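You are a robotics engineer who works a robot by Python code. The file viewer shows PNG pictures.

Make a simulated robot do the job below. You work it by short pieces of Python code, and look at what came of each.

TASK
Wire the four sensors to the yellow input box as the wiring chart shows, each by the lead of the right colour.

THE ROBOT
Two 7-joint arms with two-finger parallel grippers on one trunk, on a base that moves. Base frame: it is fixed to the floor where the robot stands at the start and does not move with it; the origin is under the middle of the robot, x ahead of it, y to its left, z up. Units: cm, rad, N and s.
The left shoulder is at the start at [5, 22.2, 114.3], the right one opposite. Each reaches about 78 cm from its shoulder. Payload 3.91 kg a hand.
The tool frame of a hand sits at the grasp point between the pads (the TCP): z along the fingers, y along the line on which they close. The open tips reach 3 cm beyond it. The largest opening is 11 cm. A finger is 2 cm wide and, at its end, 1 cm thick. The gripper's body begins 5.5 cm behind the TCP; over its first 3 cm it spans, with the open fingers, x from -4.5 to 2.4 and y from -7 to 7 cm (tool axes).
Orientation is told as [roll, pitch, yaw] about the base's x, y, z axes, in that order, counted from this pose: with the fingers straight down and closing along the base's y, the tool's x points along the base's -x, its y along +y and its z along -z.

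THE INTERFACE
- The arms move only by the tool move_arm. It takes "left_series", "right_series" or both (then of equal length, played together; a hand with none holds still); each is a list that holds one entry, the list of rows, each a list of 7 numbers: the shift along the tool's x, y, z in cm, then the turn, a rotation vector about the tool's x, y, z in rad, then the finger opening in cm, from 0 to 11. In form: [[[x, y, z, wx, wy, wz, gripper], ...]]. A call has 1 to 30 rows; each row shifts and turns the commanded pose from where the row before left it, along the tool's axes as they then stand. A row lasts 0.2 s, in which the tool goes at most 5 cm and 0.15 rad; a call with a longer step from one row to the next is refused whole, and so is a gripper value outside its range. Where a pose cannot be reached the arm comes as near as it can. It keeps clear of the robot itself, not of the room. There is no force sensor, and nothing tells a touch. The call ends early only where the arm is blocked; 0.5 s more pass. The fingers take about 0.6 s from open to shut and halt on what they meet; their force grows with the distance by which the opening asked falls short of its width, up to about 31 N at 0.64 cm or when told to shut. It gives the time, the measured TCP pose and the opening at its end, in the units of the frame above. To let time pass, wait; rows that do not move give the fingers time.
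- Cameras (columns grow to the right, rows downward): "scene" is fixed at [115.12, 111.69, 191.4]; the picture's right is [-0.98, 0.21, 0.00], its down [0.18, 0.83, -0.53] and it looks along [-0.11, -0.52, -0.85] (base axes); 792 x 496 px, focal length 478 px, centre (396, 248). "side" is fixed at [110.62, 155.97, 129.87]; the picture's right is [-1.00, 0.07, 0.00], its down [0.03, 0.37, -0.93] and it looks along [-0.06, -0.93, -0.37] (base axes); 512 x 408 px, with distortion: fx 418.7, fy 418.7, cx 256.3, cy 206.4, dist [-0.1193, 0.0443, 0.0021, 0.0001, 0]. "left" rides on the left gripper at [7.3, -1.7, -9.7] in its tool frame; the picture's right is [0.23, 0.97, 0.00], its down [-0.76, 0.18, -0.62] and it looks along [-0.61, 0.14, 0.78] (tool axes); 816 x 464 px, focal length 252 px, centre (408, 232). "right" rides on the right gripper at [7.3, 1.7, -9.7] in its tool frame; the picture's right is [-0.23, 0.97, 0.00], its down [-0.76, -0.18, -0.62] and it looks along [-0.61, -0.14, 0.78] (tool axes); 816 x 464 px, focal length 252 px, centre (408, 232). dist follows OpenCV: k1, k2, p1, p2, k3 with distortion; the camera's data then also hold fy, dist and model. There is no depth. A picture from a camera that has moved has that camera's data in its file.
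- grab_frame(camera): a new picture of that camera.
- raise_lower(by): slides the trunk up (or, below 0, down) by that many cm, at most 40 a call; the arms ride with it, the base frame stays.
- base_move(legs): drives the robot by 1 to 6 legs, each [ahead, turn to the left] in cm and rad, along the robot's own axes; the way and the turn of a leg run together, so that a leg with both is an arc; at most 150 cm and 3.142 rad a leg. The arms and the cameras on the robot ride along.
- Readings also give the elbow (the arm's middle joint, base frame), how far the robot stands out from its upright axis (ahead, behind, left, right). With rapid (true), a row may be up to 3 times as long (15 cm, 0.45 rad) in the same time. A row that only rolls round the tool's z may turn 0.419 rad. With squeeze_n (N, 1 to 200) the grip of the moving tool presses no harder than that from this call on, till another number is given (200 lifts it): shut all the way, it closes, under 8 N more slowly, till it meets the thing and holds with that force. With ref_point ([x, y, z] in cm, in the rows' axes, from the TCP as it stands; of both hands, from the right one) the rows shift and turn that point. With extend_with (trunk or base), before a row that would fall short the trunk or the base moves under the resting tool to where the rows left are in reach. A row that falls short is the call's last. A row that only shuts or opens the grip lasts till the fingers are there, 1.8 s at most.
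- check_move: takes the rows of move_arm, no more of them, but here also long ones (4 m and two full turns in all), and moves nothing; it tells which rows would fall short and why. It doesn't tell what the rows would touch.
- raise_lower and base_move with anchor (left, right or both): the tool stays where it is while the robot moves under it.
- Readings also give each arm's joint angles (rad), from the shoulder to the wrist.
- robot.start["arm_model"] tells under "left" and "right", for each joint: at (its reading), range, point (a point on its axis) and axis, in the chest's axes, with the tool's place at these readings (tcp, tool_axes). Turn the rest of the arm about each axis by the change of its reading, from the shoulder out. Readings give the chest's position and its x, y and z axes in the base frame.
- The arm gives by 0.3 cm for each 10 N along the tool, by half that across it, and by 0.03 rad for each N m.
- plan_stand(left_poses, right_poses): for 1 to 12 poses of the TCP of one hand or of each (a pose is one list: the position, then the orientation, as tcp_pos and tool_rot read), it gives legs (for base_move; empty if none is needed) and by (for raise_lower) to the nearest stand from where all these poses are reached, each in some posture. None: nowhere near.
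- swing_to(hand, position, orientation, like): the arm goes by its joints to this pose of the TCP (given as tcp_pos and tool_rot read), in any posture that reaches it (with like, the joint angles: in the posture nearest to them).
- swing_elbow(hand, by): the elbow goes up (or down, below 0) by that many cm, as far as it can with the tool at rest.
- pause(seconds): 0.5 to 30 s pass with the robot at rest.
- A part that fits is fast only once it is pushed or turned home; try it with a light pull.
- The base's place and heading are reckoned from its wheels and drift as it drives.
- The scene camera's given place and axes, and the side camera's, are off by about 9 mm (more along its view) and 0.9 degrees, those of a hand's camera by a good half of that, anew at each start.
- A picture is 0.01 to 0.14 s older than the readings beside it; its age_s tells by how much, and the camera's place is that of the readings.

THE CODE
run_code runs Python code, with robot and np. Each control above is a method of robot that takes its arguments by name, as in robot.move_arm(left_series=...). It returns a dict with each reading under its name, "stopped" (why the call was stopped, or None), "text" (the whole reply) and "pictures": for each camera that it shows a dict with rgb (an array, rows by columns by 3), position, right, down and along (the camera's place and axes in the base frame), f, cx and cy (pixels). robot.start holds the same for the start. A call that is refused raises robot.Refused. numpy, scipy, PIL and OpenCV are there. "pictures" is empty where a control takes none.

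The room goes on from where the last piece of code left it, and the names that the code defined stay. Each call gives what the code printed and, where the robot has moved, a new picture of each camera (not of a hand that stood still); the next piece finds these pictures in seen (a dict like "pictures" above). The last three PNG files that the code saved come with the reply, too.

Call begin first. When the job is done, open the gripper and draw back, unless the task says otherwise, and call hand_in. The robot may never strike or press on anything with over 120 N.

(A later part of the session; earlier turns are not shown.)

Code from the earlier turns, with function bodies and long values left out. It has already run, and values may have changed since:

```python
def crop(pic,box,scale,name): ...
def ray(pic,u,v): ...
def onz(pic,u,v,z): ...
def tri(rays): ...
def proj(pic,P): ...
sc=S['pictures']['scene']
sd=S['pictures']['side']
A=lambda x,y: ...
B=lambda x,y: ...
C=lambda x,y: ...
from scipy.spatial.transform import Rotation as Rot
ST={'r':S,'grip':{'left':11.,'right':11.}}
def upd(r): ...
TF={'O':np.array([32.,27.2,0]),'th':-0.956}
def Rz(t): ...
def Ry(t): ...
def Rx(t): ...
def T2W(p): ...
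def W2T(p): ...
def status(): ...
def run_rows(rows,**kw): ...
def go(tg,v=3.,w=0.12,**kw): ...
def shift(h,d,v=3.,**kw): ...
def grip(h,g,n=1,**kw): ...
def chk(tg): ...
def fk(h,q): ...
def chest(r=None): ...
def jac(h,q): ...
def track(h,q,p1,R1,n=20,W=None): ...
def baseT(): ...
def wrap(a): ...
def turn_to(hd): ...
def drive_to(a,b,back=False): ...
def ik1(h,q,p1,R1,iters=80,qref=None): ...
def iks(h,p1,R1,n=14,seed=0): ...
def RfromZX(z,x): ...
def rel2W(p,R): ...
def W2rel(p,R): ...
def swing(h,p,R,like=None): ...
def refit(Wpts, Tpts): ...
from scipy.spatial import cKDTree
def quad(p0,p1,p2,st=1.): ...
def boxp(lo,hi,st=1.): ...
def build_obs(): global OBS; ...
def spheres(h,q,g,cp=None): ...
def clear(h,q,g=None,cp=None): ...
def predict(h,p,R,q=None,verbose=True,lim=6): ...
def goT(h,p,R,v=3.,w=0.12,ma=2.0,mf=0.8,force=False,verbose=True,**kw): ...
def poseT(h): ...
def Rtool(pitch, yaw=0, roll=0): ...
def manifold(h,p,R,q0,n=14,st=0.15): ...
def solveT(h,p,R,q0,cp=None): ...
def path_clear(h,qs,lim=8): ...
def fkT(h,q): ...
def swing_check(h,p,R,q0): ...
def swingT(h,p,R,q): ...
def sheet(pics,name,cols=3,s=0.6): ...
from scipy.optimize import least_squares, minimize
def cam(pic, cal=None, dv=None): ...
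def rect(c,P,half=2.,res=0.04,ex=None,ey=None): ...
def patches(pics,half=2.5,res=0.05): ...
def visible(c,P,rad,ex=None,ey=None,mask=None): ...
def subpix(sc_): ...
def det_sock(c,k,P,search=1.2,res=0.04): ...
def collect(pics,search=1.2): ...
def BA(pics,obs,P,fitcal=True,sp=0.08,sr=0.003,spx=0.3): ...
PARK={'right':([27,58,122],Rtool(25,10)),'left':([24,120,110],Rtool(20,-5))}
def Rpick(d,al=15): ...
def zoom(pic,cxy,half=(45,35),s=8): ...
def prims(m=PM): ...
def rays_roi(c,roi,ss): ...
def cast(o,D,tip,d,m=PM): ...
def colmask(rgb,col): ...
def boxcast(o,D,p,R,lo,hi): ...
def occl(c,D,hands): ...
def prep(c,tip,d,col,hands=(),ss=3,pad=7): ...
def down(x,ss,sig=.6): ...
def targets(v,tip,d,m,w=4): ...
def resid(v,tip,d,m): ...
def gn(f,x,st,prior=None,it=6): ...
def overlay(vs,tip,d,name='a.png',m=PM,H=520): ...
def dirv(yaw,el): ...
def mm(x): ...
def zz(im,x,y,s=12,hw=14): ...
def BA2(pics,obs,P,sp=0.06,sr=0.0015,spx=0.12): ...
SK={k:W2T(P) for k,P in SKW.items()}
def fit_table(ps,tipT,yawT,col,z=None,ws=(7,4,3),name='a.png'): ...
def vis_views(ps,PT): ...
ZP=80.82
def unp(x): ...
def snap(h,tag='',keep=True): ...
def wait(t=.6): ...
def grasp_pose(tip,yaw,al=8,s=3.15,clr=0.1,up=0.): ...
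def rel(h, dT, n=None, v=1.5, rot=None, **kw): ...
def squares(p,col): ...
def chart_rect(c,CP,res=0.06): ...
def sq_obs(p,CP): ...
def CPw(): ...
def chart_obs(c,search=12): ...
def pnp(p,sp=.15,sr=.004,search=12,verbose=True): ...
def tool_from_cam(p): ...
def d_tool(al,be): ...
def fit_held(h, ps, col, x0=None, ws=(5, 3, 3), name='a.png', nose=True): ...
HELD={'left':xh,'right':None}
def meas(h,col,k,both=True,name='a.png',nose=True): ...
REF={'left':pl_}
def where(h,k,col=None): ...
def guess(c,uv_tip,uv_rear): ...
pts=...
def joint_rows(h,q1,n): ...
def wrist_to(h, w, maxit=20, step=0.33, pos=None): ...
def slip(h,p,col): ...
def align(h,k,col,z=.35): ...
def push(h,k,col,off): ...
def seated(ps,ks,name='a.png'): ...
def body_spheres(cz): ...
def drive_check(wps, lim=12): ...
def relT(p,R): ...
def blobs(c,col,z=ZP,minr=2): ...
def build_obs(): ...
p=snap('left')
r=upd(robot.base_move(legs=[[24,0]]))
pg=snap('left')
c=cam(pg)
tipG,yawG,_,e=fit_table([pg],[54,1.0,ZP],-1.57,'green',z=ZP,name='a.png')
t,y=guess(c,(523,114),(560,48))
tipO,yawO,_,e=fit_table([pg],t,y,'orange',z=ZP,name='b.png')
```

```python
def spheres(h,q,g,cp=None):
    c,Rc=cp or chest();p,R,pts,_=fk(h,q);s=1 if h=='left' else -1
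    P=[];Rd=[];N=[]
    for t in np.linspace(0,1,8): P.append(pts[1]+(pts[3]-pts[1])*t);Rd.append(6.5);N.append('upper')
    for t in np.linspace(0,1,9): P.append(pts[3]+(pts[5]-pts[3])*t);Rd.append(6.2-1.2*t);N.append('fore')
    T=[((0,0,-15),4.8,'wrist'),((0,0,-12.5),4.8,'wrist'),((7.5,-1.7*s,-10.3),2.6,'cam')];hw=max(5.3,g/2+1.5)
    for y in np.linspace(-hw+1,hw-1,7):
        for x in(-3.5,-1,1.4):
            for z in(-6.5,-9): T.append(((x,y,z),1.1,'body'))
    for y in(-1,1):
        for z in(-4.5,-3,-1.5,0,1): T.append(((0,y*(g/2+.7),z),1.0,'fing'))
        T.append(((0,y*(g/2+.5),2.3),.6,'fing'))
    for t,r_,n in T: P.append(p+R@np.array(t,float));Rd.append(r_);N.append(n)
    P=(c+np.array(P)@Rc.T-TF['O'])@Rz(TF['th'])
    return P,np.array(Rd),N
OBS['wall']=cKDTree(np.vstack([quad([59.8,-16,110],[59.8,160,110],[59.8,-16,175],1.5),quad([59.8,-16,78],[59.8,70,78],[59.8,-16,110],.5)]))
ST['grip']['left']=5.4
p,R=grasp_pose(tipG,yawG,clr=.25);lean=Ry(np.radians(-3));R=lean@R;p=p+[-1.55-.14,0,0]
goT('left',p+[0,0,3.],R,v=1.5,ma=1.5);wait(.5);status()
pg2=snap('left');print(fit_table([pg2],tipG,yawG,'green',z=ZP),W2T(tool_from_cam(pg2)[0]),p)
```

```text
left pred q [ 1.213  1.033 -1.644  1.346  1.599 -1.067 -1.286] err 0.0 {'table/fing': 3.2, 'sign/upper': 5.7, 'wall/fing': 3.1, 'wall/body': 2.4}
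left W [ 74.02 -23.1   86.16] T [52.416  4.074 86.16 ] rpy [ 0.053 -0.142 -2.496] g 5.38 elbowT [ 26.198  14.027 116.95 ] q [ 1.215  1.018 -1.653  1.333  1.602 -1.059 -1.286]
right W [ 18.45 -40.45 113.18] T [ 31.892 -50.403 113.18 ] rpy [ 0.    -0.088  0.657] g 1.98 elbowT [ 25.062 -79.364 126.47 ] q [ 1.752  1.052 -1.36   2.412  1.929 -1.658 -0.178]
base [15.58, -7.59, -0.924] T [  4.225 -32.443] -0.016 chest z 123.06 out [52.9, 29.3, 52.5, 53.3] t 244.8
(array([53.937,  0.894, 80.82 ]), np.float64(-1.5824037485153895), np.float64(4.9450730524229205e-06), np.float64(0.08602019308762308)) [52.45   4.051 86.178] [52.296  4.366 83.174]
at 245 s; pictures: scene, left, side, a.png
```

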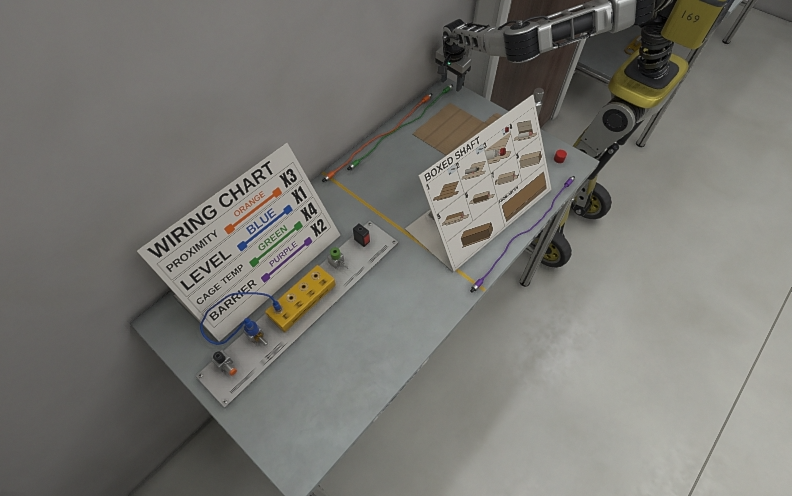

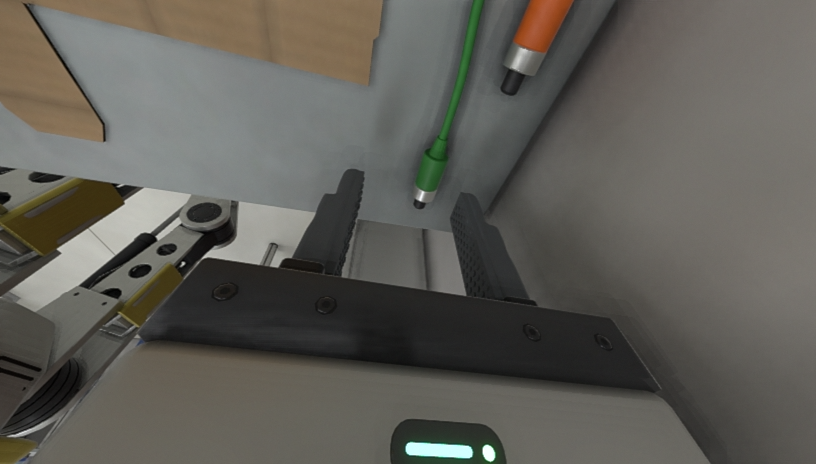

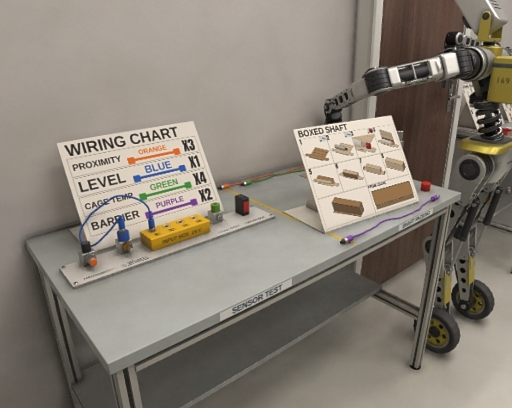

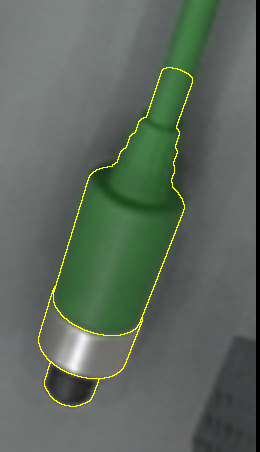

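```python
def grip_slow(h,g,step=.5):
    g0=ST['grip'][h];n=max(1,int(np.ceil(abs(g-g0)/step)));ST['grip'][h]=float(g)
    return upd(robot.move_arm(**{h+'_series':[[[0,0,0,0,0,0,float(x)] for x in np.linspace(g0,g,n+1)[1:]]]}))
rel('left',[0,.3,-2.9],v=.8);print(poseT('left')[0]);p6=snap('left')
grip_slow('left',2.2);wait(.5);p7=snap('left')
t=fit_table([p7],[52.9,.9,ZP],yawG,'green',z=ZP);print(t,W2T(tool_from_cam(p7)[0]),grasp_pose(t[0],t[1])[0])
sheet([p['rgb'][120:300,330:490] for p in(p6,p7)],'b.png',2,3.5)
```

```text
[52.669  4.447 83.24 ]
(array([52.724,  0.902, 80.82 ]), np.float64(-1.6431011511908826), np.float64(1.0141026739277306e-06), np.float64(0.0836061979208006)) [52.578  4.455 83.225] [52.974  4.353 83.024]
at 249 s; pictures: scene, left, side, a.png, b.png
```

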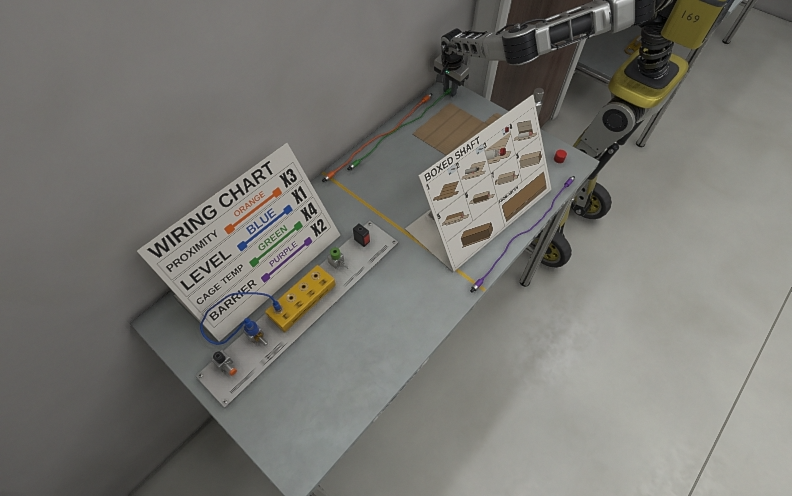

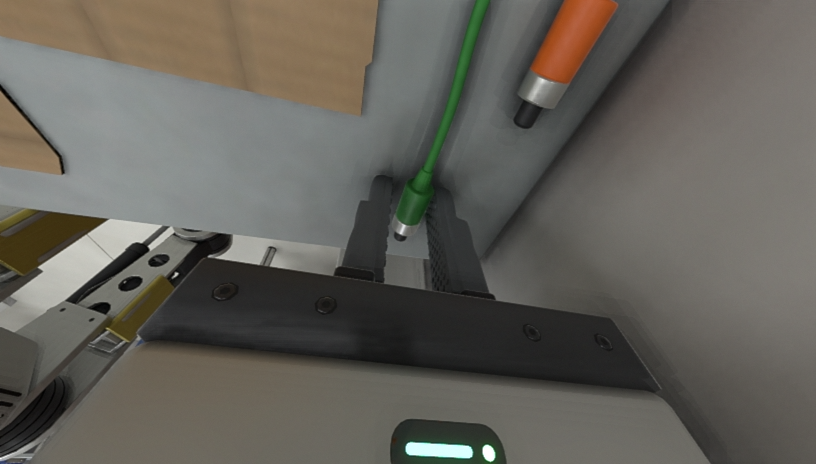

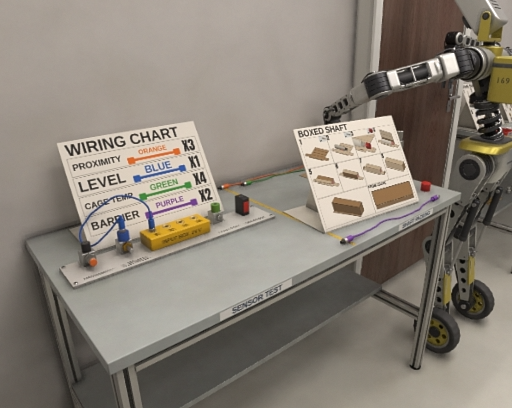

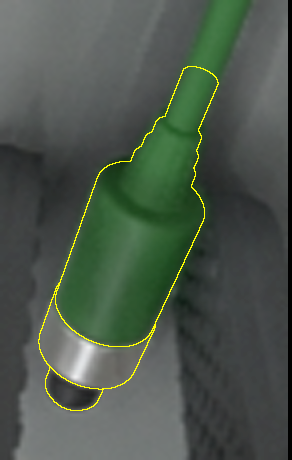

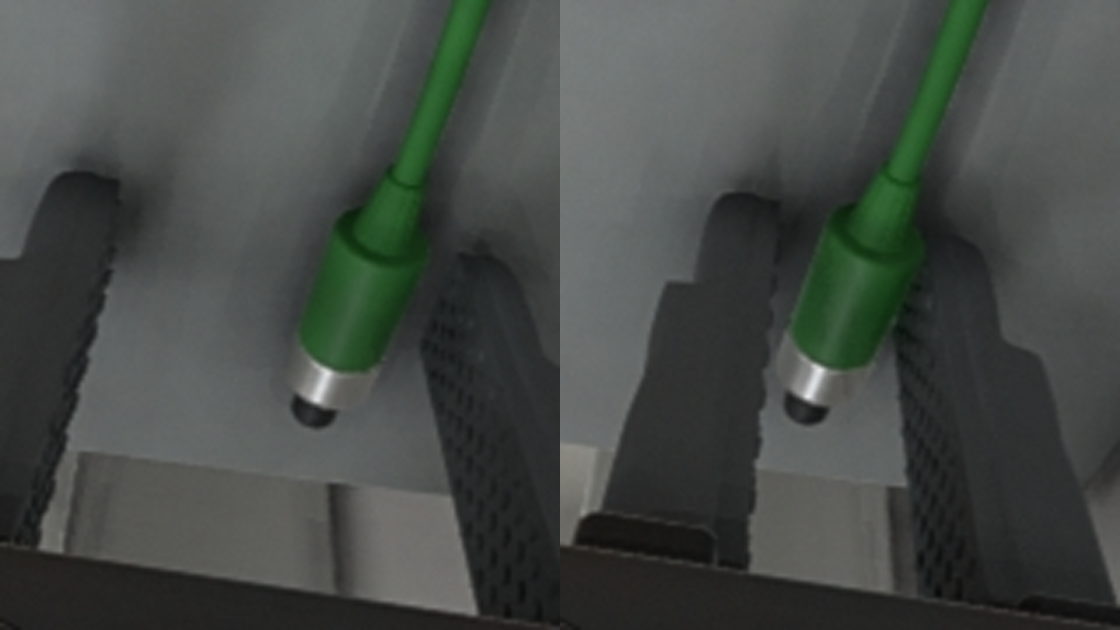

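```python
rel('left',[0,-.05,-.17],n=1)
grip('left',0);print(poseT('left')[0],ST['r']['left_grip_width'])
rel('left',[0,.5,3],v=1);p8=snap('left');p8['dv']=np.zeros(6);HELD['left']=fit_held('left',[p8],'green')[0]
Rg=Ry(np.radians(-20))@Rpick([0,-1],0)
goT('left',[52.3,10,98],Rg,v=1.5,ma=1.5)
goT('left',[52,16,112],Ry(np.radians(-35))@Rpick([0,-1],0),v=1.5);status()
```

```text
[52.372  4.489 83.16 ] 1.48
held [ 0.103 -0.017  2.232  0.135 -0.001] e 0.143 tipT [52.529  1.51  83.858] dT [-0.01  -1.     0.007] tcpT [52.465  4.875 86.059]
left pred q [ 1.367  1.343 -1.565  1.698  1.355 -1.063 -1.145] err 0.0 {'table/fing': 4.2, 'sign/upper': 5.8, 'wall/fing': 5.5, 'wall/body': 2.3}
left pred q [ 1.511  1.552 -1.363  1.74   1.465 -1.119 -1.346] err 0.0 {'wall/fing': 5.5, 'wall/body': 4.8}
left W [ 83.19 -15.48 112.18] T [ 52.053  15.991 112.18 ] rpy [ 0.609 -0.001 -2.479] g 1.47 elbowT [ 12.903  19.765 123.01 ] q [ 1.471  1.546 -1.314  1.735  1.466 -1.129 -1.347]
right W [ 18.46 -40.46 113.18] T [ 31.906 -50.402 113.18 ] rpy [ 0.    -0.088  0.657] g 1.98 elbowT [ 25.062 -79.364 126.47 ] q [ 1.752  1.052 -1.36   2.412  1.929 -1.658 -0.178]
base [15.58, -7.59, -0.924] T [  4.225 -32.443] -0.016 chest z 123.06 out [50.1, 29.3, 58.6, 53.3] t 256.0
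at 256 s; pictures: scene, left, side, a.png
```

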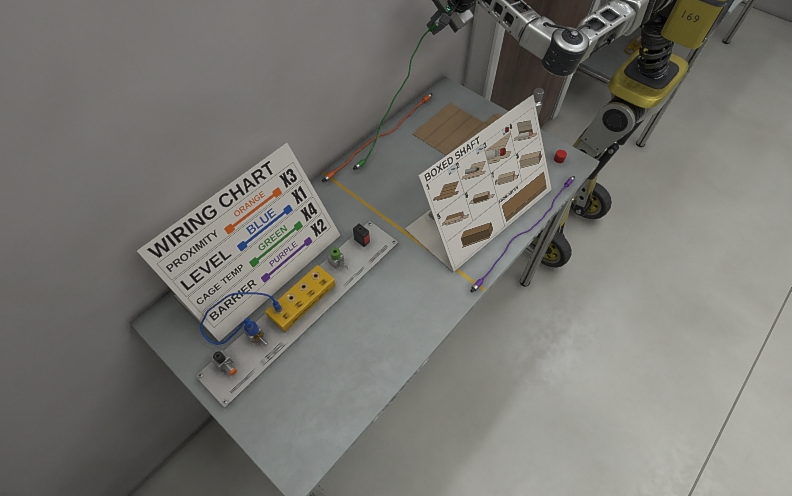

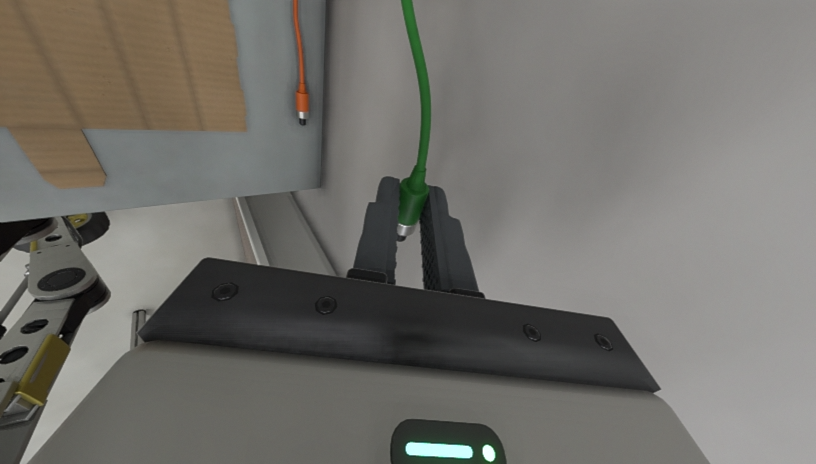

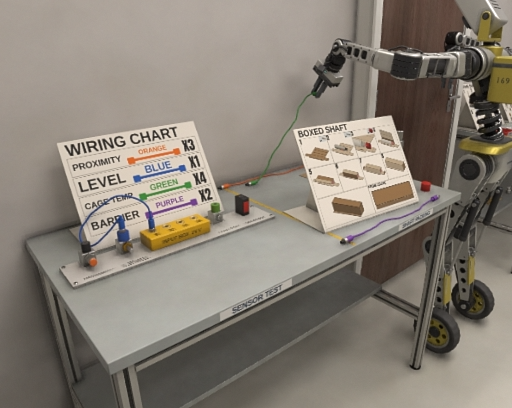

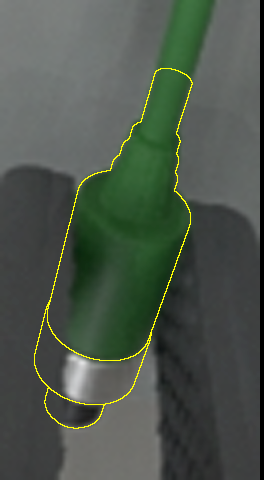

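```python
Rc_=Ry(np.radians(-60))@Rpick([0,-1],0)
goT('left',[52,22,125],Rc_,v=1.5)
goT('left',[51,22,136],Rc_,v=1.2);wait(2);status()
```

```text
left pred q [ 1.592  1.682 -1.21   1.659  1.606 -0.904 -1.574] err 0.0 {'wall/fing': 5.0}
left pred q [ 1.77   1.465 -0.951  1.455  1.503 -1.338 -1.59 ] err 0.0 {'wall/fing': 4.9}
  off left [-0.328  0.122  0.   ] 0.003
left W [ 86.95 -10.82 135.98] T [ 50.694  21.823 135.98 ] rpy [ 1.047  0.002 -2.476] g 1.47 elbowT [ 14.514  19.293 124.31 ] q [ 1.738  1.47  -0.918  1.47   1.497 -1.34  -1.583]
right W [ 18.46 -40.45 113.18] T [ 31.898 -50.396 113.18 ] rpy [ 0.    -0.088  0.657] g 1.98 elbowT [ 24.907 -79.497 126.21 ] q [ 1.763  1.051 -1.353  2.407  1.943 -1.665 -0.178]
base [15.58, -7.59, -0.924] T [  4.225 -32.443] -0.016 chest z 122.6 out [49.0, 29.3, 64.4, 53.2] t 264.0
at 264 s; pictures: scene, left, side
```

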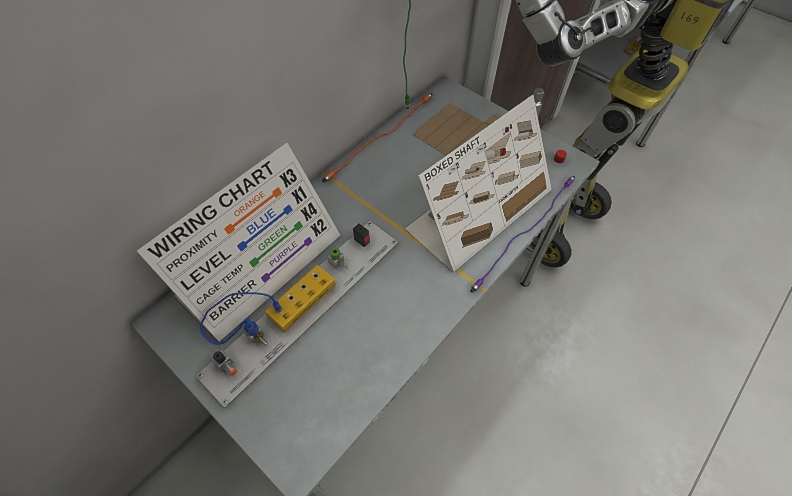

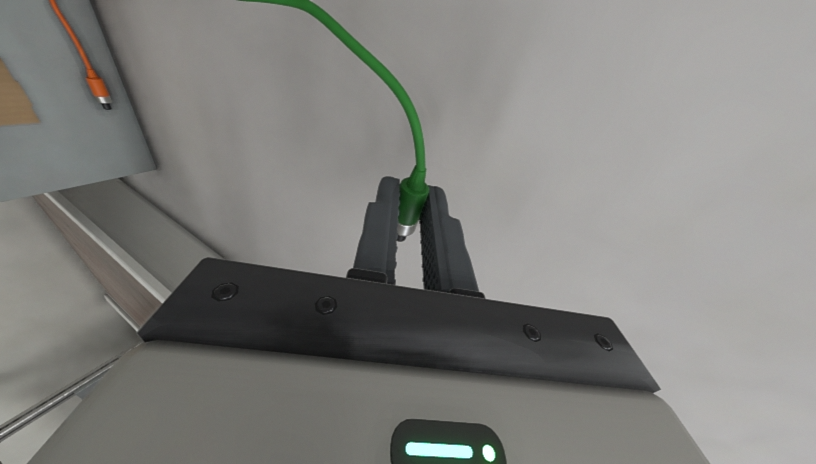

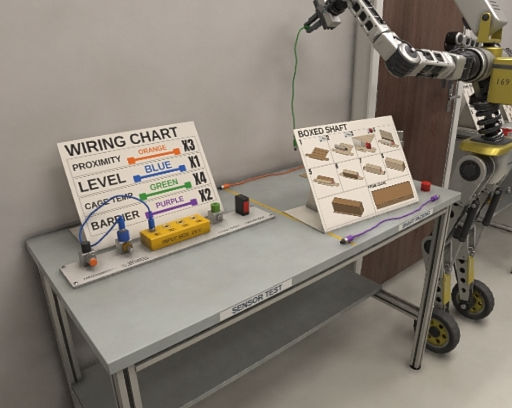

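```python
Rc_=Ry(np.radians(-85))@Rpick([0,-1],0)
goT('left',[49,8,150],Rc_,v=1.5)
goT('left',[47,-8,162],Rc_,v=1.5);wait(1.5);status()
drive_check([(-50,-31.5,-.016)])
r=upd(robot.base_move(legs=[[-54,0]]));status()
```

```text
left pred q [ 1.906  1.291 -0.818  1.794  1.21  -1.278 -1.123] err 0.0 {}
left pred q [ 2.304  0.695 -0.931  1.533  1.003 -1.646 -0.937] err 0.0 {'door/fing': 5.0}
left W [ 61.24 -26.39 161.83] T [ 47.144  -8.024 161.83 ] rpy [ 1.486  0.003 -2.476] g 1.47 elbowT [ 26.823   7.906 139.43 ] q [ 2.299  0.698 -0.93   1.538  0.998 -1.642 -0.935]
right W [ 18.46 -40.45 113.18] T [ 31.898 -50.396 113.18 ] rpy [ 0.    -0.088  0.657] g 1.98 elbowT [ 24.868 -79.352 126.22 ] q [ 1.761  1.051 -1.353  2.407  1.941 -1.665 -0.178]
base [15.58, -7.59, -0.924] T [  4.225 -32.443] -0.016 chest z 122.61 out [45.4, 29.3, 47.6, 53.2] t 275.7
('left', 'wall') (10.0, 'fing', [4.2, -32.4, -0.0])
('left', 'door') (4.6, 'fing', [4.2, -32.4, -0.0])
('right', 'door') (10.4, 'body', [4.2, -32.4, -0.0])
('body', 'table') (8.0, 12, [4.2, -32.4, -0.0])
('body', 'legs') (2.9, 16, [4.2, -32.4, -0.0])
left W [ 28.57  15.71 161.84] T [ -6.145  -7.864 161.84 ] rpy [ 1.486  0.002 -2.5  ] g 1.47 elbowT [-26.046   8.131 139.32 ] q [ 2.299  0.698 -0.93   1.538  0.998 -1.642 -0.935]
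right W [-14.61   2.47 113.06] T [-22.284 -50.047 113.06 ] rpy [ 0.    -0.09   0.633] g 1.98 elbowT [-30.162 -78.709 126.36 ] q [ 1.761  1.051 -1.353  2.407  1.941 -1.665 -0.178]
base [-16.69, 35.72, -0.949] T [-49.771 -31.223] -0.041 chest z 122.6 out [45.5, 29.3, 47.6, 53.2] t 279.3
at 280 s; pictures: scene, right, left, side
```

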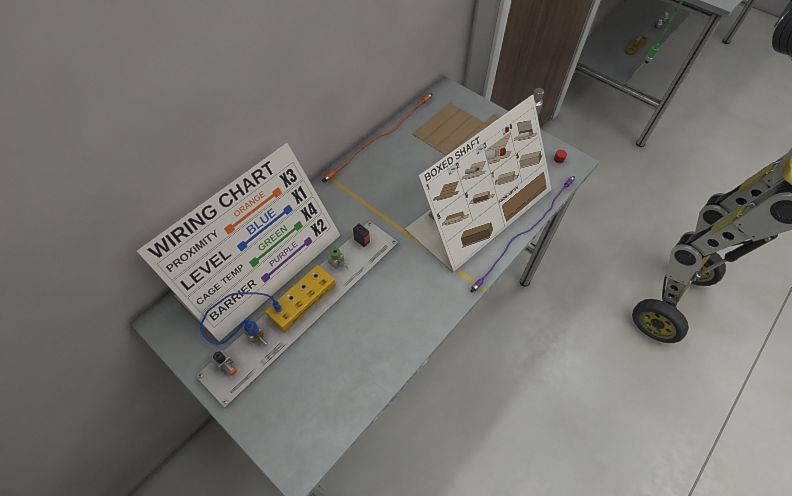

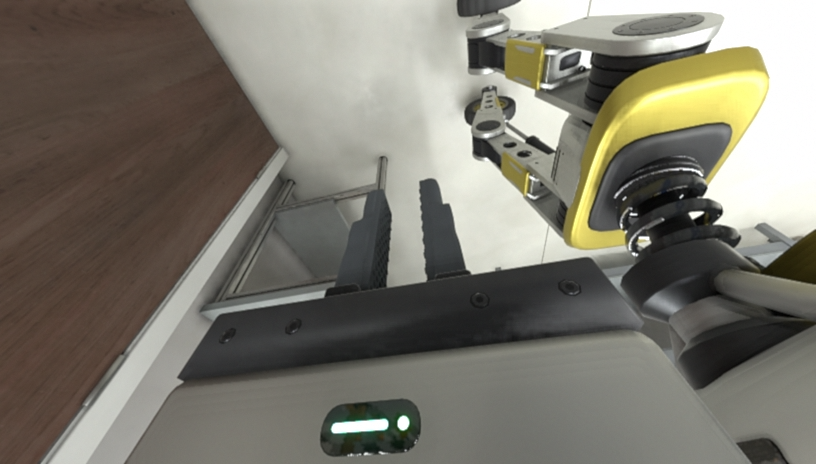

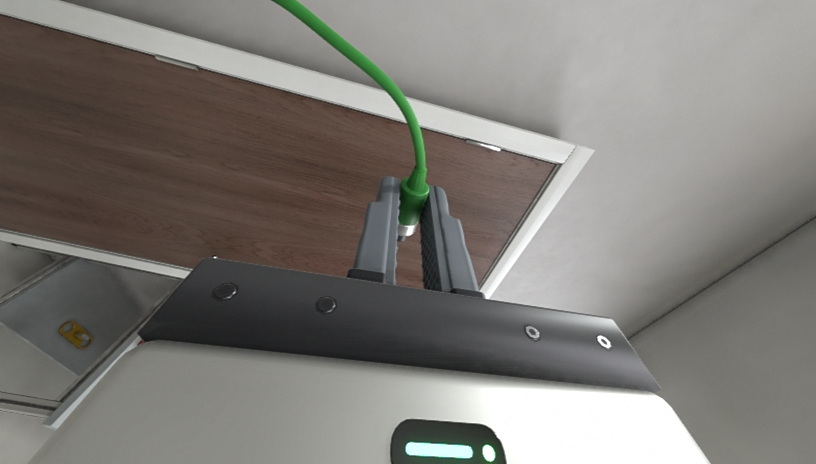

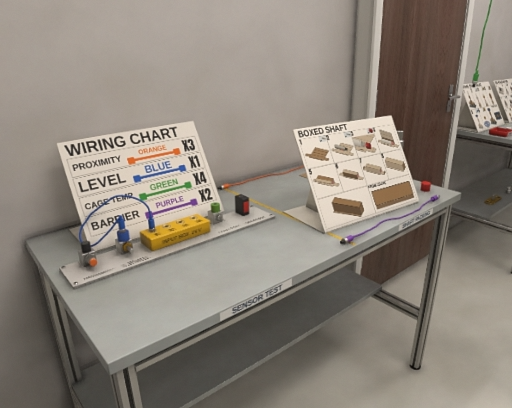

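```python
ST['grip']['right']=11
goT('right',*relT([40,-20,118],Rtool(55,20)))
goT('right',*relT([46,-18,120],Rtool(25,5)))
drive_check([(-49.8,-31.2,1.63),(-55,55,1.63),(-55,55,.6)])
r=drive_to(-55,55)
if not r['stopped']: r=turn_to(.6)
status()
```

```text
right pred q [ 1.705  1.183 -1.25   2.335  1.47  -1.439 -2.311] err 0.0 {}
right pred q [ 1.579  1.067 -1.34   2.434  0.666 -1.392 -1.827] err 0.0 {}
left W [ 95.53 102.7  161.82] T [-33.501  98.449 161.82 ] rpy [ 1.486  0.    -1.851] g 1.47 elbowT [-59.07  99.37 139.44] q [ 2.292  0.703 -0.927  1.546  0.998 -1.642 -0.934]
right W [ 85.79  60.58 119.84] T [ -6.297  64.85  119.84 ] rpy [-0.01   1.132  2.922] g 11.01 elbowT [ -9.254  27.411 123.29 ] q [ 1.564  1.07  -1.326  2.443  0.665 -1.393 -1.826]
base [48.04, 91.19, -0.293] T [-53.656  53.934] 0.615 chest z 122.8 out [48.9, 29.3, 47.7, 53.6] t 315.4
at 316 s; pictures: scene, right, left, side
```

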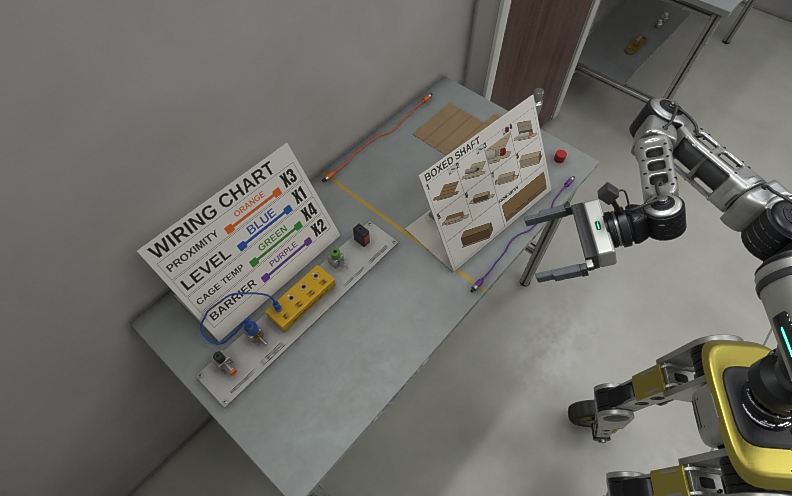

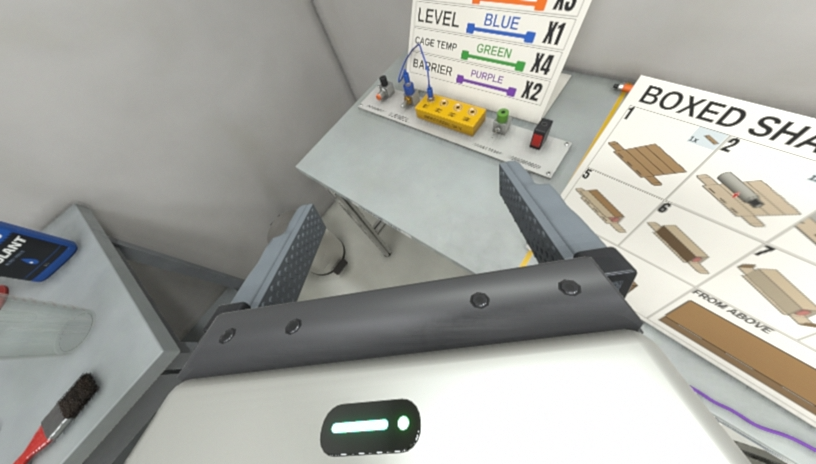

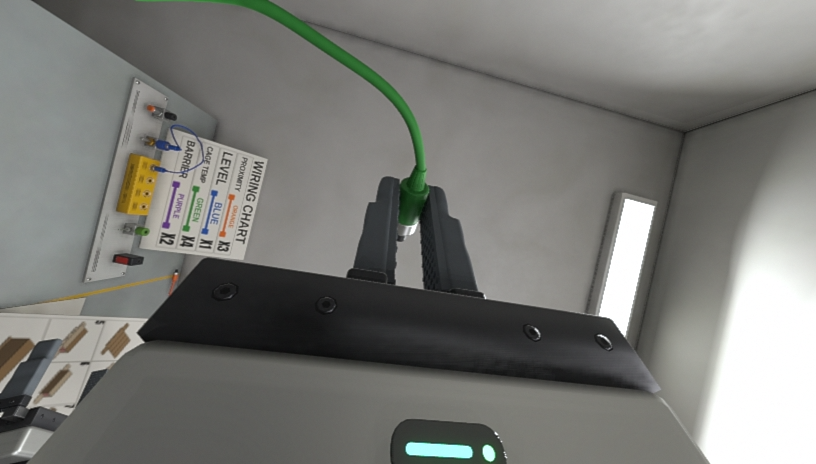

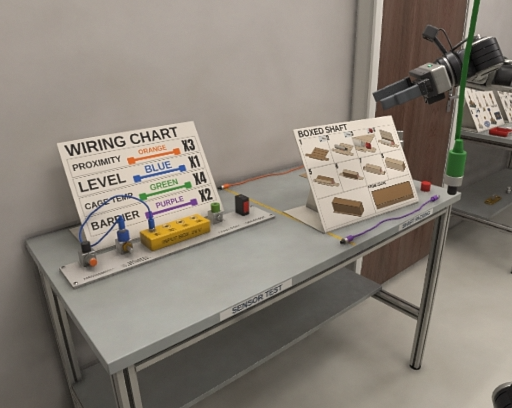

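```python
def reloc(p,search=25,its=2):
    # refit the table frame (x,y,heading) to the chart and the free sockets in one picture
    p['dv']=np.zeros(6);c=cam(p)
    for it in range(its):
        ob=chart_obs(c,search if it==0 else 10)
        if len(ob)<5: print('reloc: few points',len(ob));return False
        PT=np.array([W2T(o[0]) for o in ob]);U=np.array([o[1] for o in ob])
        s=least_squares(lambda x:(proj(c,(PT-[42,93,0])@Rz(x[2]).T+[x[0],x[1],0])-U).ravel(),np.r_[T2W([42,93,0])[:2],TF['th']],loss='soft_l1',f_scale=.5)
        old=T2W([42,93,0]);dth=s.x[2]-TF['th'];TF['th']=s.x[2];TF['O']=np.r_[s.x[:2],0]-Rz(s.x[2])@np.array([42,93,0.])
        print('reloc',len(ob),'shift',s.x[:2]-old[:2],round(dth,4),'px',np.median(np.abs(s.fun)))
    return True
p=snap('right');c=cam(p)
Wp=[onz(c,383,78,86.45),onz(c,546,122,86.45),onz(c,460,78,85),onz(c,510.5,92.5,85)];print([W2T(w) for w in Wp])
refit(Wp,[SK['prox'][:2],SK['barrier'][:2],[41.19,95.53],[41.19,80.85]]);reloc(p);status()
print('bench corner',W2T(onz(c,167,351,88.6)),'tbl FL',W2T(onz(c,297,167,80)))
```

```text
[array([ 40.425, 113.972,  86.45 ]), array([39.286, 67.229, 86.45 ]), array([48.529, 93.342, 85.   ]), array([47.271, 78.614, 85.   ])]
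reloc 25 shift [-0.191  0.086] -0.0117 px 0.041256008348895534
reloc 25 shift [0.    0.001] -0.0001 px 0.0353593617264778
left W [ 95.53 102.7  161.82] T [-40.468  97.629 161.82 ] rpy [ 1.486  0.    -1.851] g 1.47 elbowT [-66.053  97.524 139.44 ] q [ 2.292  0.703 -0.927  1.546  0.998 -1.642 -0.934]
right W [ 85.79  60.58 119.84] T [-11.939  65.147 119.84 ] rpy [-0.01   1.132  2.922] g 11.01 elbowT [-13.394  27.619 123.29 ] q [ 1.564  1.07  -1.326  2.443  0.665 -1.393 -1.826]
base [48.04, 91.19, -0.293] T [-58.822  52.342] 0.655 chest z 122.8 out [48.9, 29.3, 47.7, 53.6] t 315.4
bench corner [-48.707 105.3    88.6  ] tbl FL [ -1.815 125.066  80.   ]
at 319 s; pictures: none, as the robot has not moved
```

```python
drive_check([(-58.8,52.3,.69),(-31,75.5,.69),(-31,75.5,0),(-25,75.5,0)],lim=9)
r=drive_to(-31,75.5)
if not r['stopped']: r=turn_to(0.)
p=snap('right');ok=reloc(p,40,3);status()
```

```text
reloc 22 shift [0.857 1.063] 0.0168 px 0.03749314230775269
reloc 22 shift [-0.001 -0.001] -0.0004 px 0.04179184917907719
reloc 22 shift [ 0. -0.] -0.0 px 0.04202590536699802
left W [128.1   62.5  161.83] T [ 11.653  99.815 161.83 ] rpy [ 1.484  0.    -2.497] g 1.47 elbowT [ -8.33  115.542 139.59 ] q [ 2.292  0.703 -0.927  1.545  0.997 -1.642 -0.934]
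right W [ 94.97  34.8  119.8 ] T [ 14.12   56.702 119.8  ] rpy [-0.01   1.133  2.277] g 11.01 elbowT [-10.469  27.88  122.83 ] q [ 1.564  1.07  -1.325  2.443  0.665 -1.395 -1.826]
base [82.9, 81.97, -0.945] T [-30.938  75.155] -0.013 chest z 122.82 out [48.9, 29.3, 47.7, 53.5] t 326.2
at 327 s; pictures: scene, right, left, side
```

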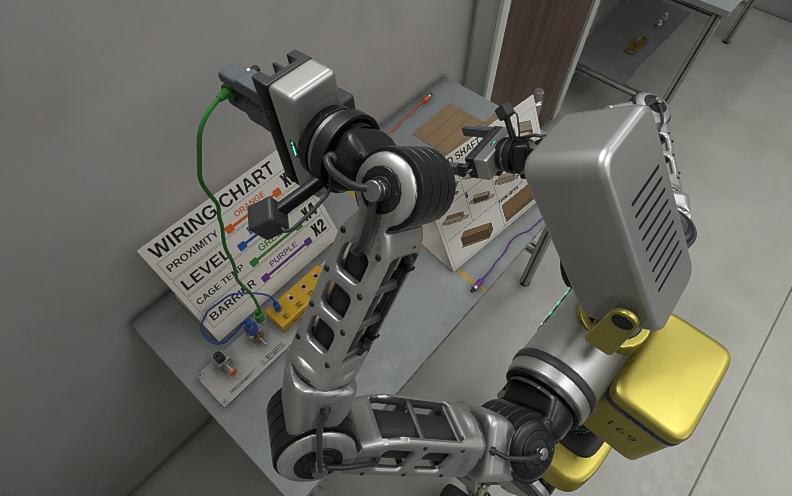

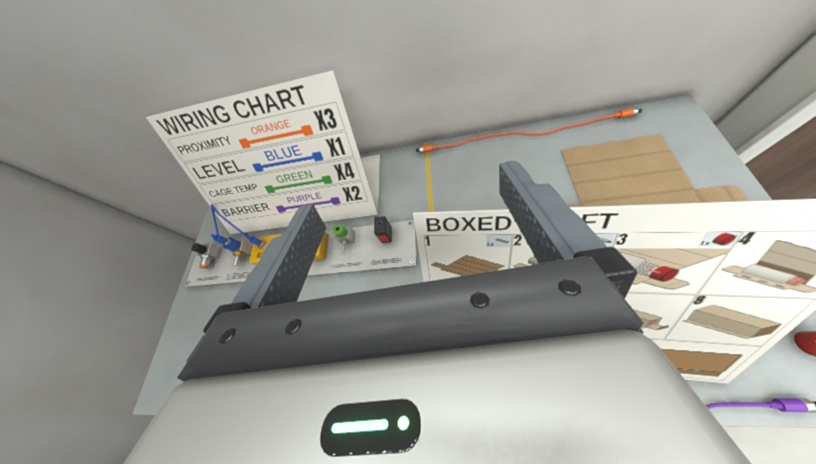

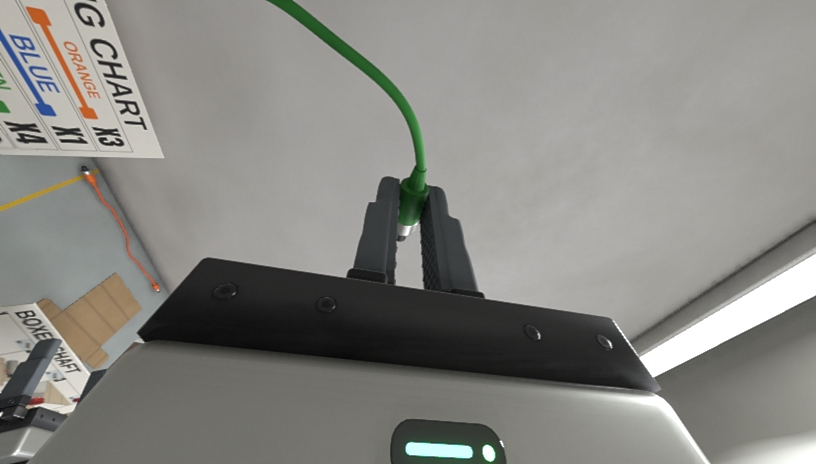

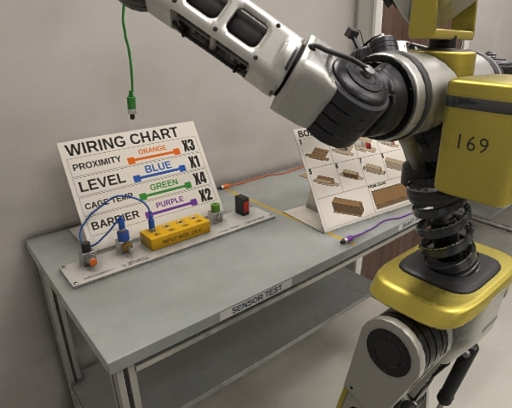

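```python
PARK['right']=([20,48,124],Rtool(25,0))
goT('right',*PARK['right'])
goT('left',[12,94,140],Rtool(15,-20,-70),v=2)
goT('left',[8,88,130],Rtool(38,-45,-10),v=1.5,w=.08)
goT('left',[8,86,128],Rtool(35,-50,25),v=1.5,w=.08);wait(2);status()
```

```text
right pred q [ 1.619  1.204 -1.276  2.174  0.83  -1.195 -2.092] err 0.0 {}
left pred q [ 1.807  1.074 -0.889  2.197  1.236 -1.318 -1.081] err 0.0 {}
left pred q [ 1.724  1.033 -0.949  2.207  1.676 -1.308 -2.451] err 0.0 {}
  off left [-0.038 -0.203 -0.22 ] 0.001
left pred q [ 1.611  1.028 -0.931  2.255  1.624 -1.196 -3.002] err 0.0 {}
  off left [0.147 0.16  0.25 ] 0.085
left W [114.96  57.36 128.26] T [  7.94   86.203 128.26 ] rpy [-0.472  0.871  0.772] g 1.47 elbowT [ -7.489 121.384 122.53 ] q [ 1.496  0.969 -0.777  2.26   1.569 -1.306 -3.007]
right W [ 91.32  24.74 124.12] T [ 20.016  47.771 124.12 ] rpy [0.    1.13  2.216] g 11.01 elbowT [-14.018  25.771 123.61 ] q [ 1.604  1.206 -1.25   2.169  0.845 -1.199 -2.112]
base [82.9, 81.96, -0.945] T [-30.93   75.149] -0.013 chest z 122.67 out [54.4, 29.3, 53.0, 55.9] t 343.1
at 343 s; pictures: scene, right, left, side
```

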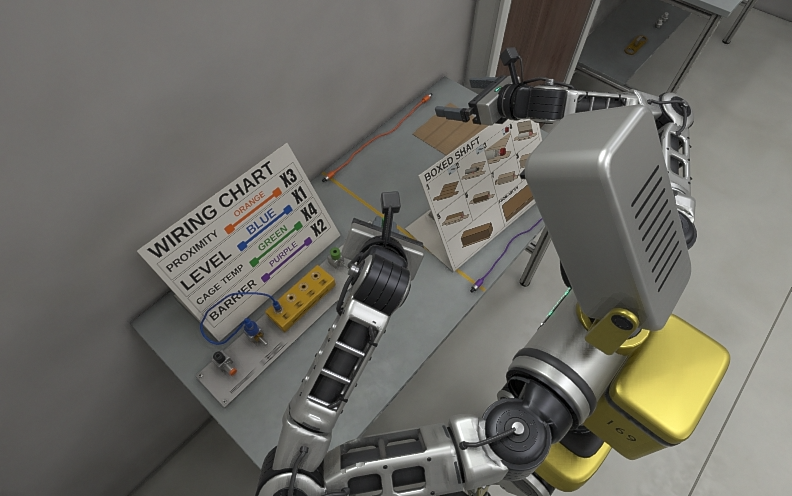

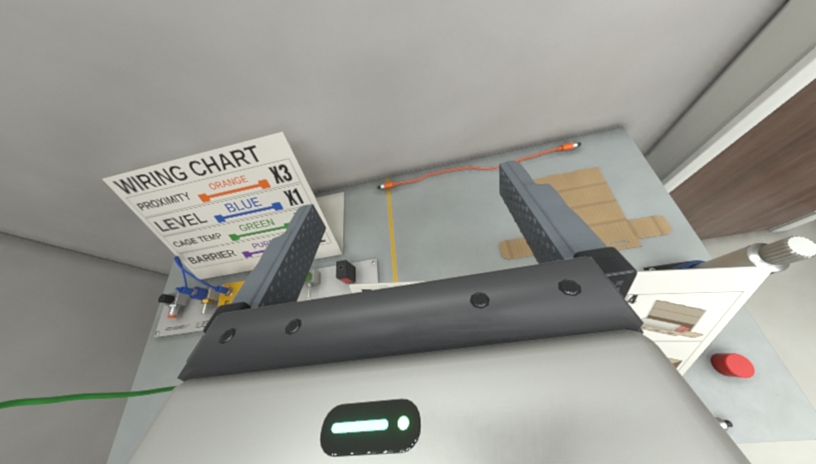

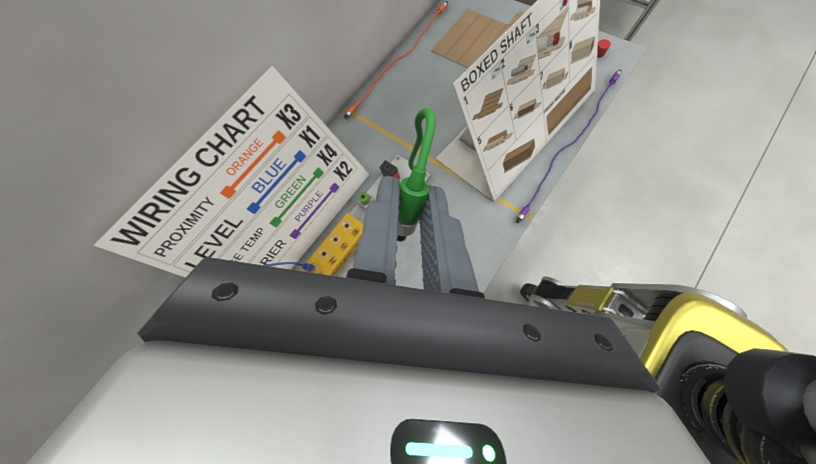

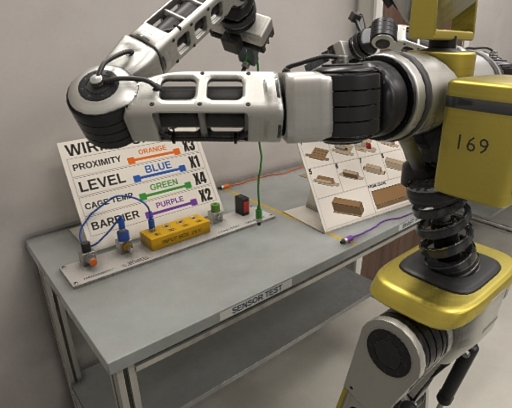

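```python
FIX={}
known={'prox':SK['prox'],'level':SK['level'],'temp':SK['temp'],'barrier':SK['barrier'],'X1':SK['X1'],'X2':SK['X2'],'X3':SK['X3'],'X4':SK['X4'],'blue tip L':[9.39,119.3,80.85],'blue tip R':[9.71,67.35,80.85],'tbl FR corner':[-1.8,-1.7,80],'chart TL':[53.6,114,106.6],'chart TR':[53.6,72.4,106.6],'tbl far-left corner':[59.8,125,80]}
for i,(nm,pc_) in enumerate((('scene',sc),('side',sd))):
    O0,th0=np.array([32.,27.2,0]),-0.956;c=dict(pc_);c['position']=Rz(-th0)@(pc_['position']-O0)
    M0=Rz(-th0)@np.stack([pc_['right'],pc_['down'],pc_['along']],1);p0=c['position'].copy()
    def mk(x):
        M=Rot.from_rotvec(x[3:]).as_matrix()@M0;d=dict(c);d.update(position=p0+x[:3],right=M[:,0],down=M[:,1],along=M[:,2]);return d
    P=np.array([known[k] for k in known],float);U=np.array([pts[k][i] for k in known]) if isinstance(pts,dict) else None
    if U is None:
        PX={'tbl far-left corner':(A(42,775),C(20,468)),'blue tip L':(A(650,1250),C(320,707)),'blue tip R':(A(1243,620),C(927,452)),'prox':(A(393,903),C(215,469)),'level':(A(522,787),C(339,431)),'temp':(A(860,485),C(645,342)),'barrier':(A(961,396),C(731,316)),'X1':(A(633,717),C(436,429)),'X2':(A(685,670),C(483,415)),'X3':(A(735,626),C(530,401)),'X4':(A(783,583),C(573,388)),'chart TL':(A(68,485),C(122,143)),'chart TR':(A(668,52),C(572,69)),'tbl FR corner':(B(1195,447),C(1453,306))}
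        U=np.array([PX[k][i] for k in known])
    s=least_squares(lambda x:np.r_[(proj(mk(x),P)-U).ravel(),x[:3]/2],np.zeros(6),loss='soft_l1');FIX[nm]=mk(s.x);print(nm,s.x,np.abs(s.fun[:-3]).mean())
def rayT(c,u,v):
    o,d=ray(c,u,v);return W2T(o),Rz(-TF['th'])@d
pr_=snap('right');pl_=snap('left')
print(tri([ray(FIX['side'],260,160),rayT(cam(pr_),170,389)]))
o,d=ray(FIX['side'],259,224)
for a in(10,13,16): print(o+d*(a-o[0])/d[0])
print(poseT('left')[0]+poseT('left')[1]@[0,0,2.3])
```

```text
scene [-0.186  1.547  0.773 -0.006  0.008 -0.021] 0.38887528551389344
side [ 0.127  2.397  0.232  0.011 -0.002 -0.016] 0.497966556513093
(array([ 12.325,  81.283, 105.057]), [1.643106376867039, 1.6431063768670402])
[10.    82.008 88.824]
[13.    79.474 87.047]
[16.    76.94  85.271]
[  9.184  84.789 126.941]
at 344 s; pictures: none, as the robot has not moved
```

```python
goT('left',[6,80.5,126],Rtool(33,-48,12),v=1.)
goT('left',[6,80.5,126],Rtool(33,-48,12),v=1.,verbose=False);wait(1.5)
goT('left',[6.5,80.5,120.5],Rtool(33,-48,12),v=.8)
goT('left',[13,85,114],Rtool(28,-42,15),v=1.)
goT('left',[19,88,105],Rtool(20,-30,18),v=1.2);wait(1);status()
```

```text
left pred q [ 1.509  0.806 -0.879  2.374  1.338 -1.312 -2.593] err 0.0 {}
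left pred q [ 1.351  0.858 -0.953  2.449  1.161 -1.219 -2.595] err 0.0 {}
left pred q [ 1.083  1.032 -1.019  2.349  0.891 -0.898 -2.748] err 0.0 {}
left pred q [ 0.727  0.963 -1.011  2.152  0.264 -0.677 -2.546] err 0.0 {}
left W [123.    49.64 105.17] T [ 18.932  88.05  105.17 ] rpy [-0.705  1.105  0.929] g 1.47 elbowT [-12.423 120.915 109.93 ] q [ 0.738  0.965 -1.019  2.157  0.26  -0.684 -2.534]
right W [ 91.32  24.74 124.12] T [ 20.016  47.771 124.12 ] rpy [0.    1.13  2.216] g 11.01 elbowT [-13.861  25.916 123.91 ] q [ 1.604  1.206 -1.25   2.169  0.845 -1.199 -2.112]
base [82.9, 81.96, -0.945] T [-30.93   75.149] -0.013 chest z 122.67 out [54.4, 29.3, 52.6, 55.9] t 357.2
at 357 s; pictures: scene, left, side
```

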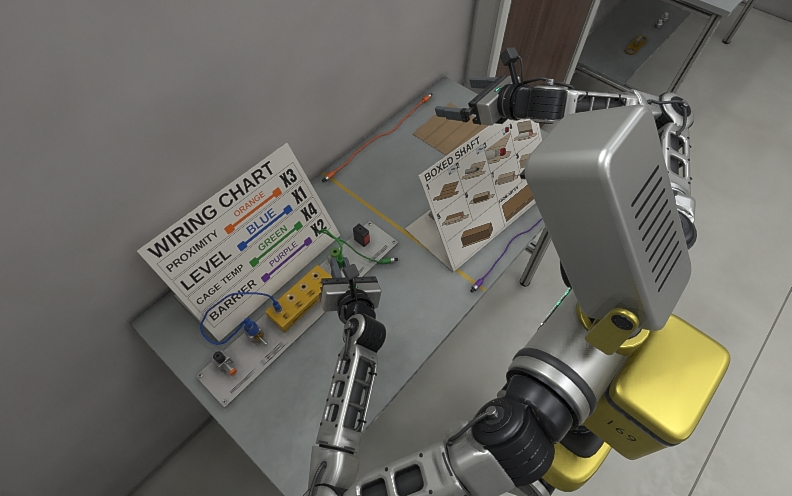

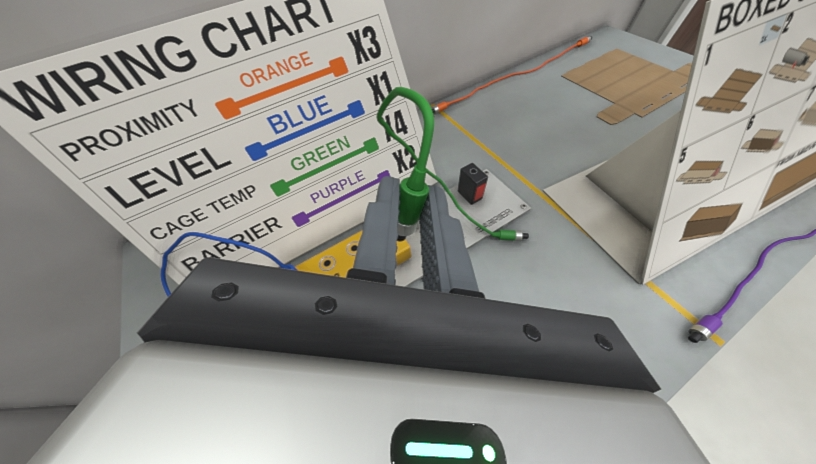

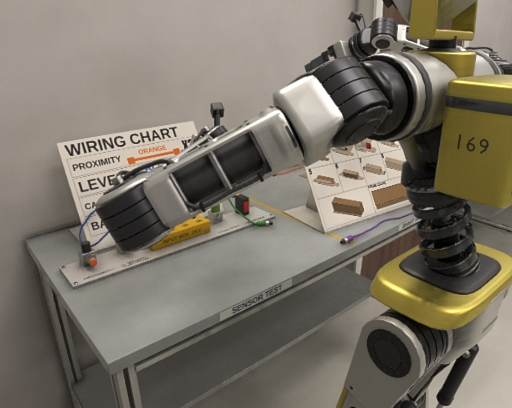

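```python
goT('left',[24,87.5,96],Rtool(10,-12,6),v=1.2)
goT('right',[16,62,121],Rtool(20,30))
goT('right',[15,69,103],Rtool(15,45),ma=3);wait(.5)
pl_=snap('left');pr_=snap('right');reloc(pl_,15);pnp(pl_);pnp(pr_)
HELD['left'],tipT,dT=fit_held('left',[pl_,pr_],'green',HELD['left']);REF['left']=pl_;status()
```

```text
left pred q [ 0.33   0.512 -0.755  1.795 -0.52  -0.632 -2.108] err 0.0 {}
right pred q [ 1.495  1.099 -1.286  2.319  0.785 -0.864 -2.171] err 0.0 {}
right pred q [ 0.903  0.925 -1.36   2.127 -0.017 -0.421 -1.996] err 0.0 {'sign/fing': 4.6, 'sign/body': 3.9}
  off right [-0.225  0.32  -0.07 ] 0.004
reloc 32 shift [-0.118  0.056] -0.0011 px 0.35806358686593853
reloc 32 shift [-0.     0.001] -0.0001 px 0.3496703583188747
left pnp 33 3 med px 0.04 sock px [0.004 0.024 0.015] dvT [-0.134  0.019  0.098] [-0.     0.001 -0.002]
right pnp 26 1 med px 0.06 sock px [0.037] dvT [-0.104  0.108 -0.026] [ 0.001 -0.    -0.002]
held [ 0.127  0.004  2.248  0.145 -0.015] e 0.155 tipT [26.146 87.324 92.626] dT [-0.005  0.117 -0.993] tcpT [23.98  87.442 96.022]
left W [125.44  45.2   95.94] T [24.073 87.401 95.94 ] rpy [-0.514  1.369  1.477] g 1.47 elbowT [-15.192 110.755  97.94 ] q [ 0.326  0.51  -0.752  1.792 -0.522 -0.627 -2.105]
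right W [105.15  41.75 102.93] T [ 14.758  69.048 102.93 ] rpy [-0.016  1.305  2.982] g 11.01 elbowT [-10.759  30.055 111.05 ] q [ 0.895  0.927 -1.36   2.135 -0.023 -0.426 -1.993]
base [82.9, 81.96, -0.945] T [-30.793  75.128] -0.012 chest z 122.74 out [58.2, 29.3, 42.7, 51.2] t 363.3
at 363 s; pictures: scene, right, left, side, a.png
```

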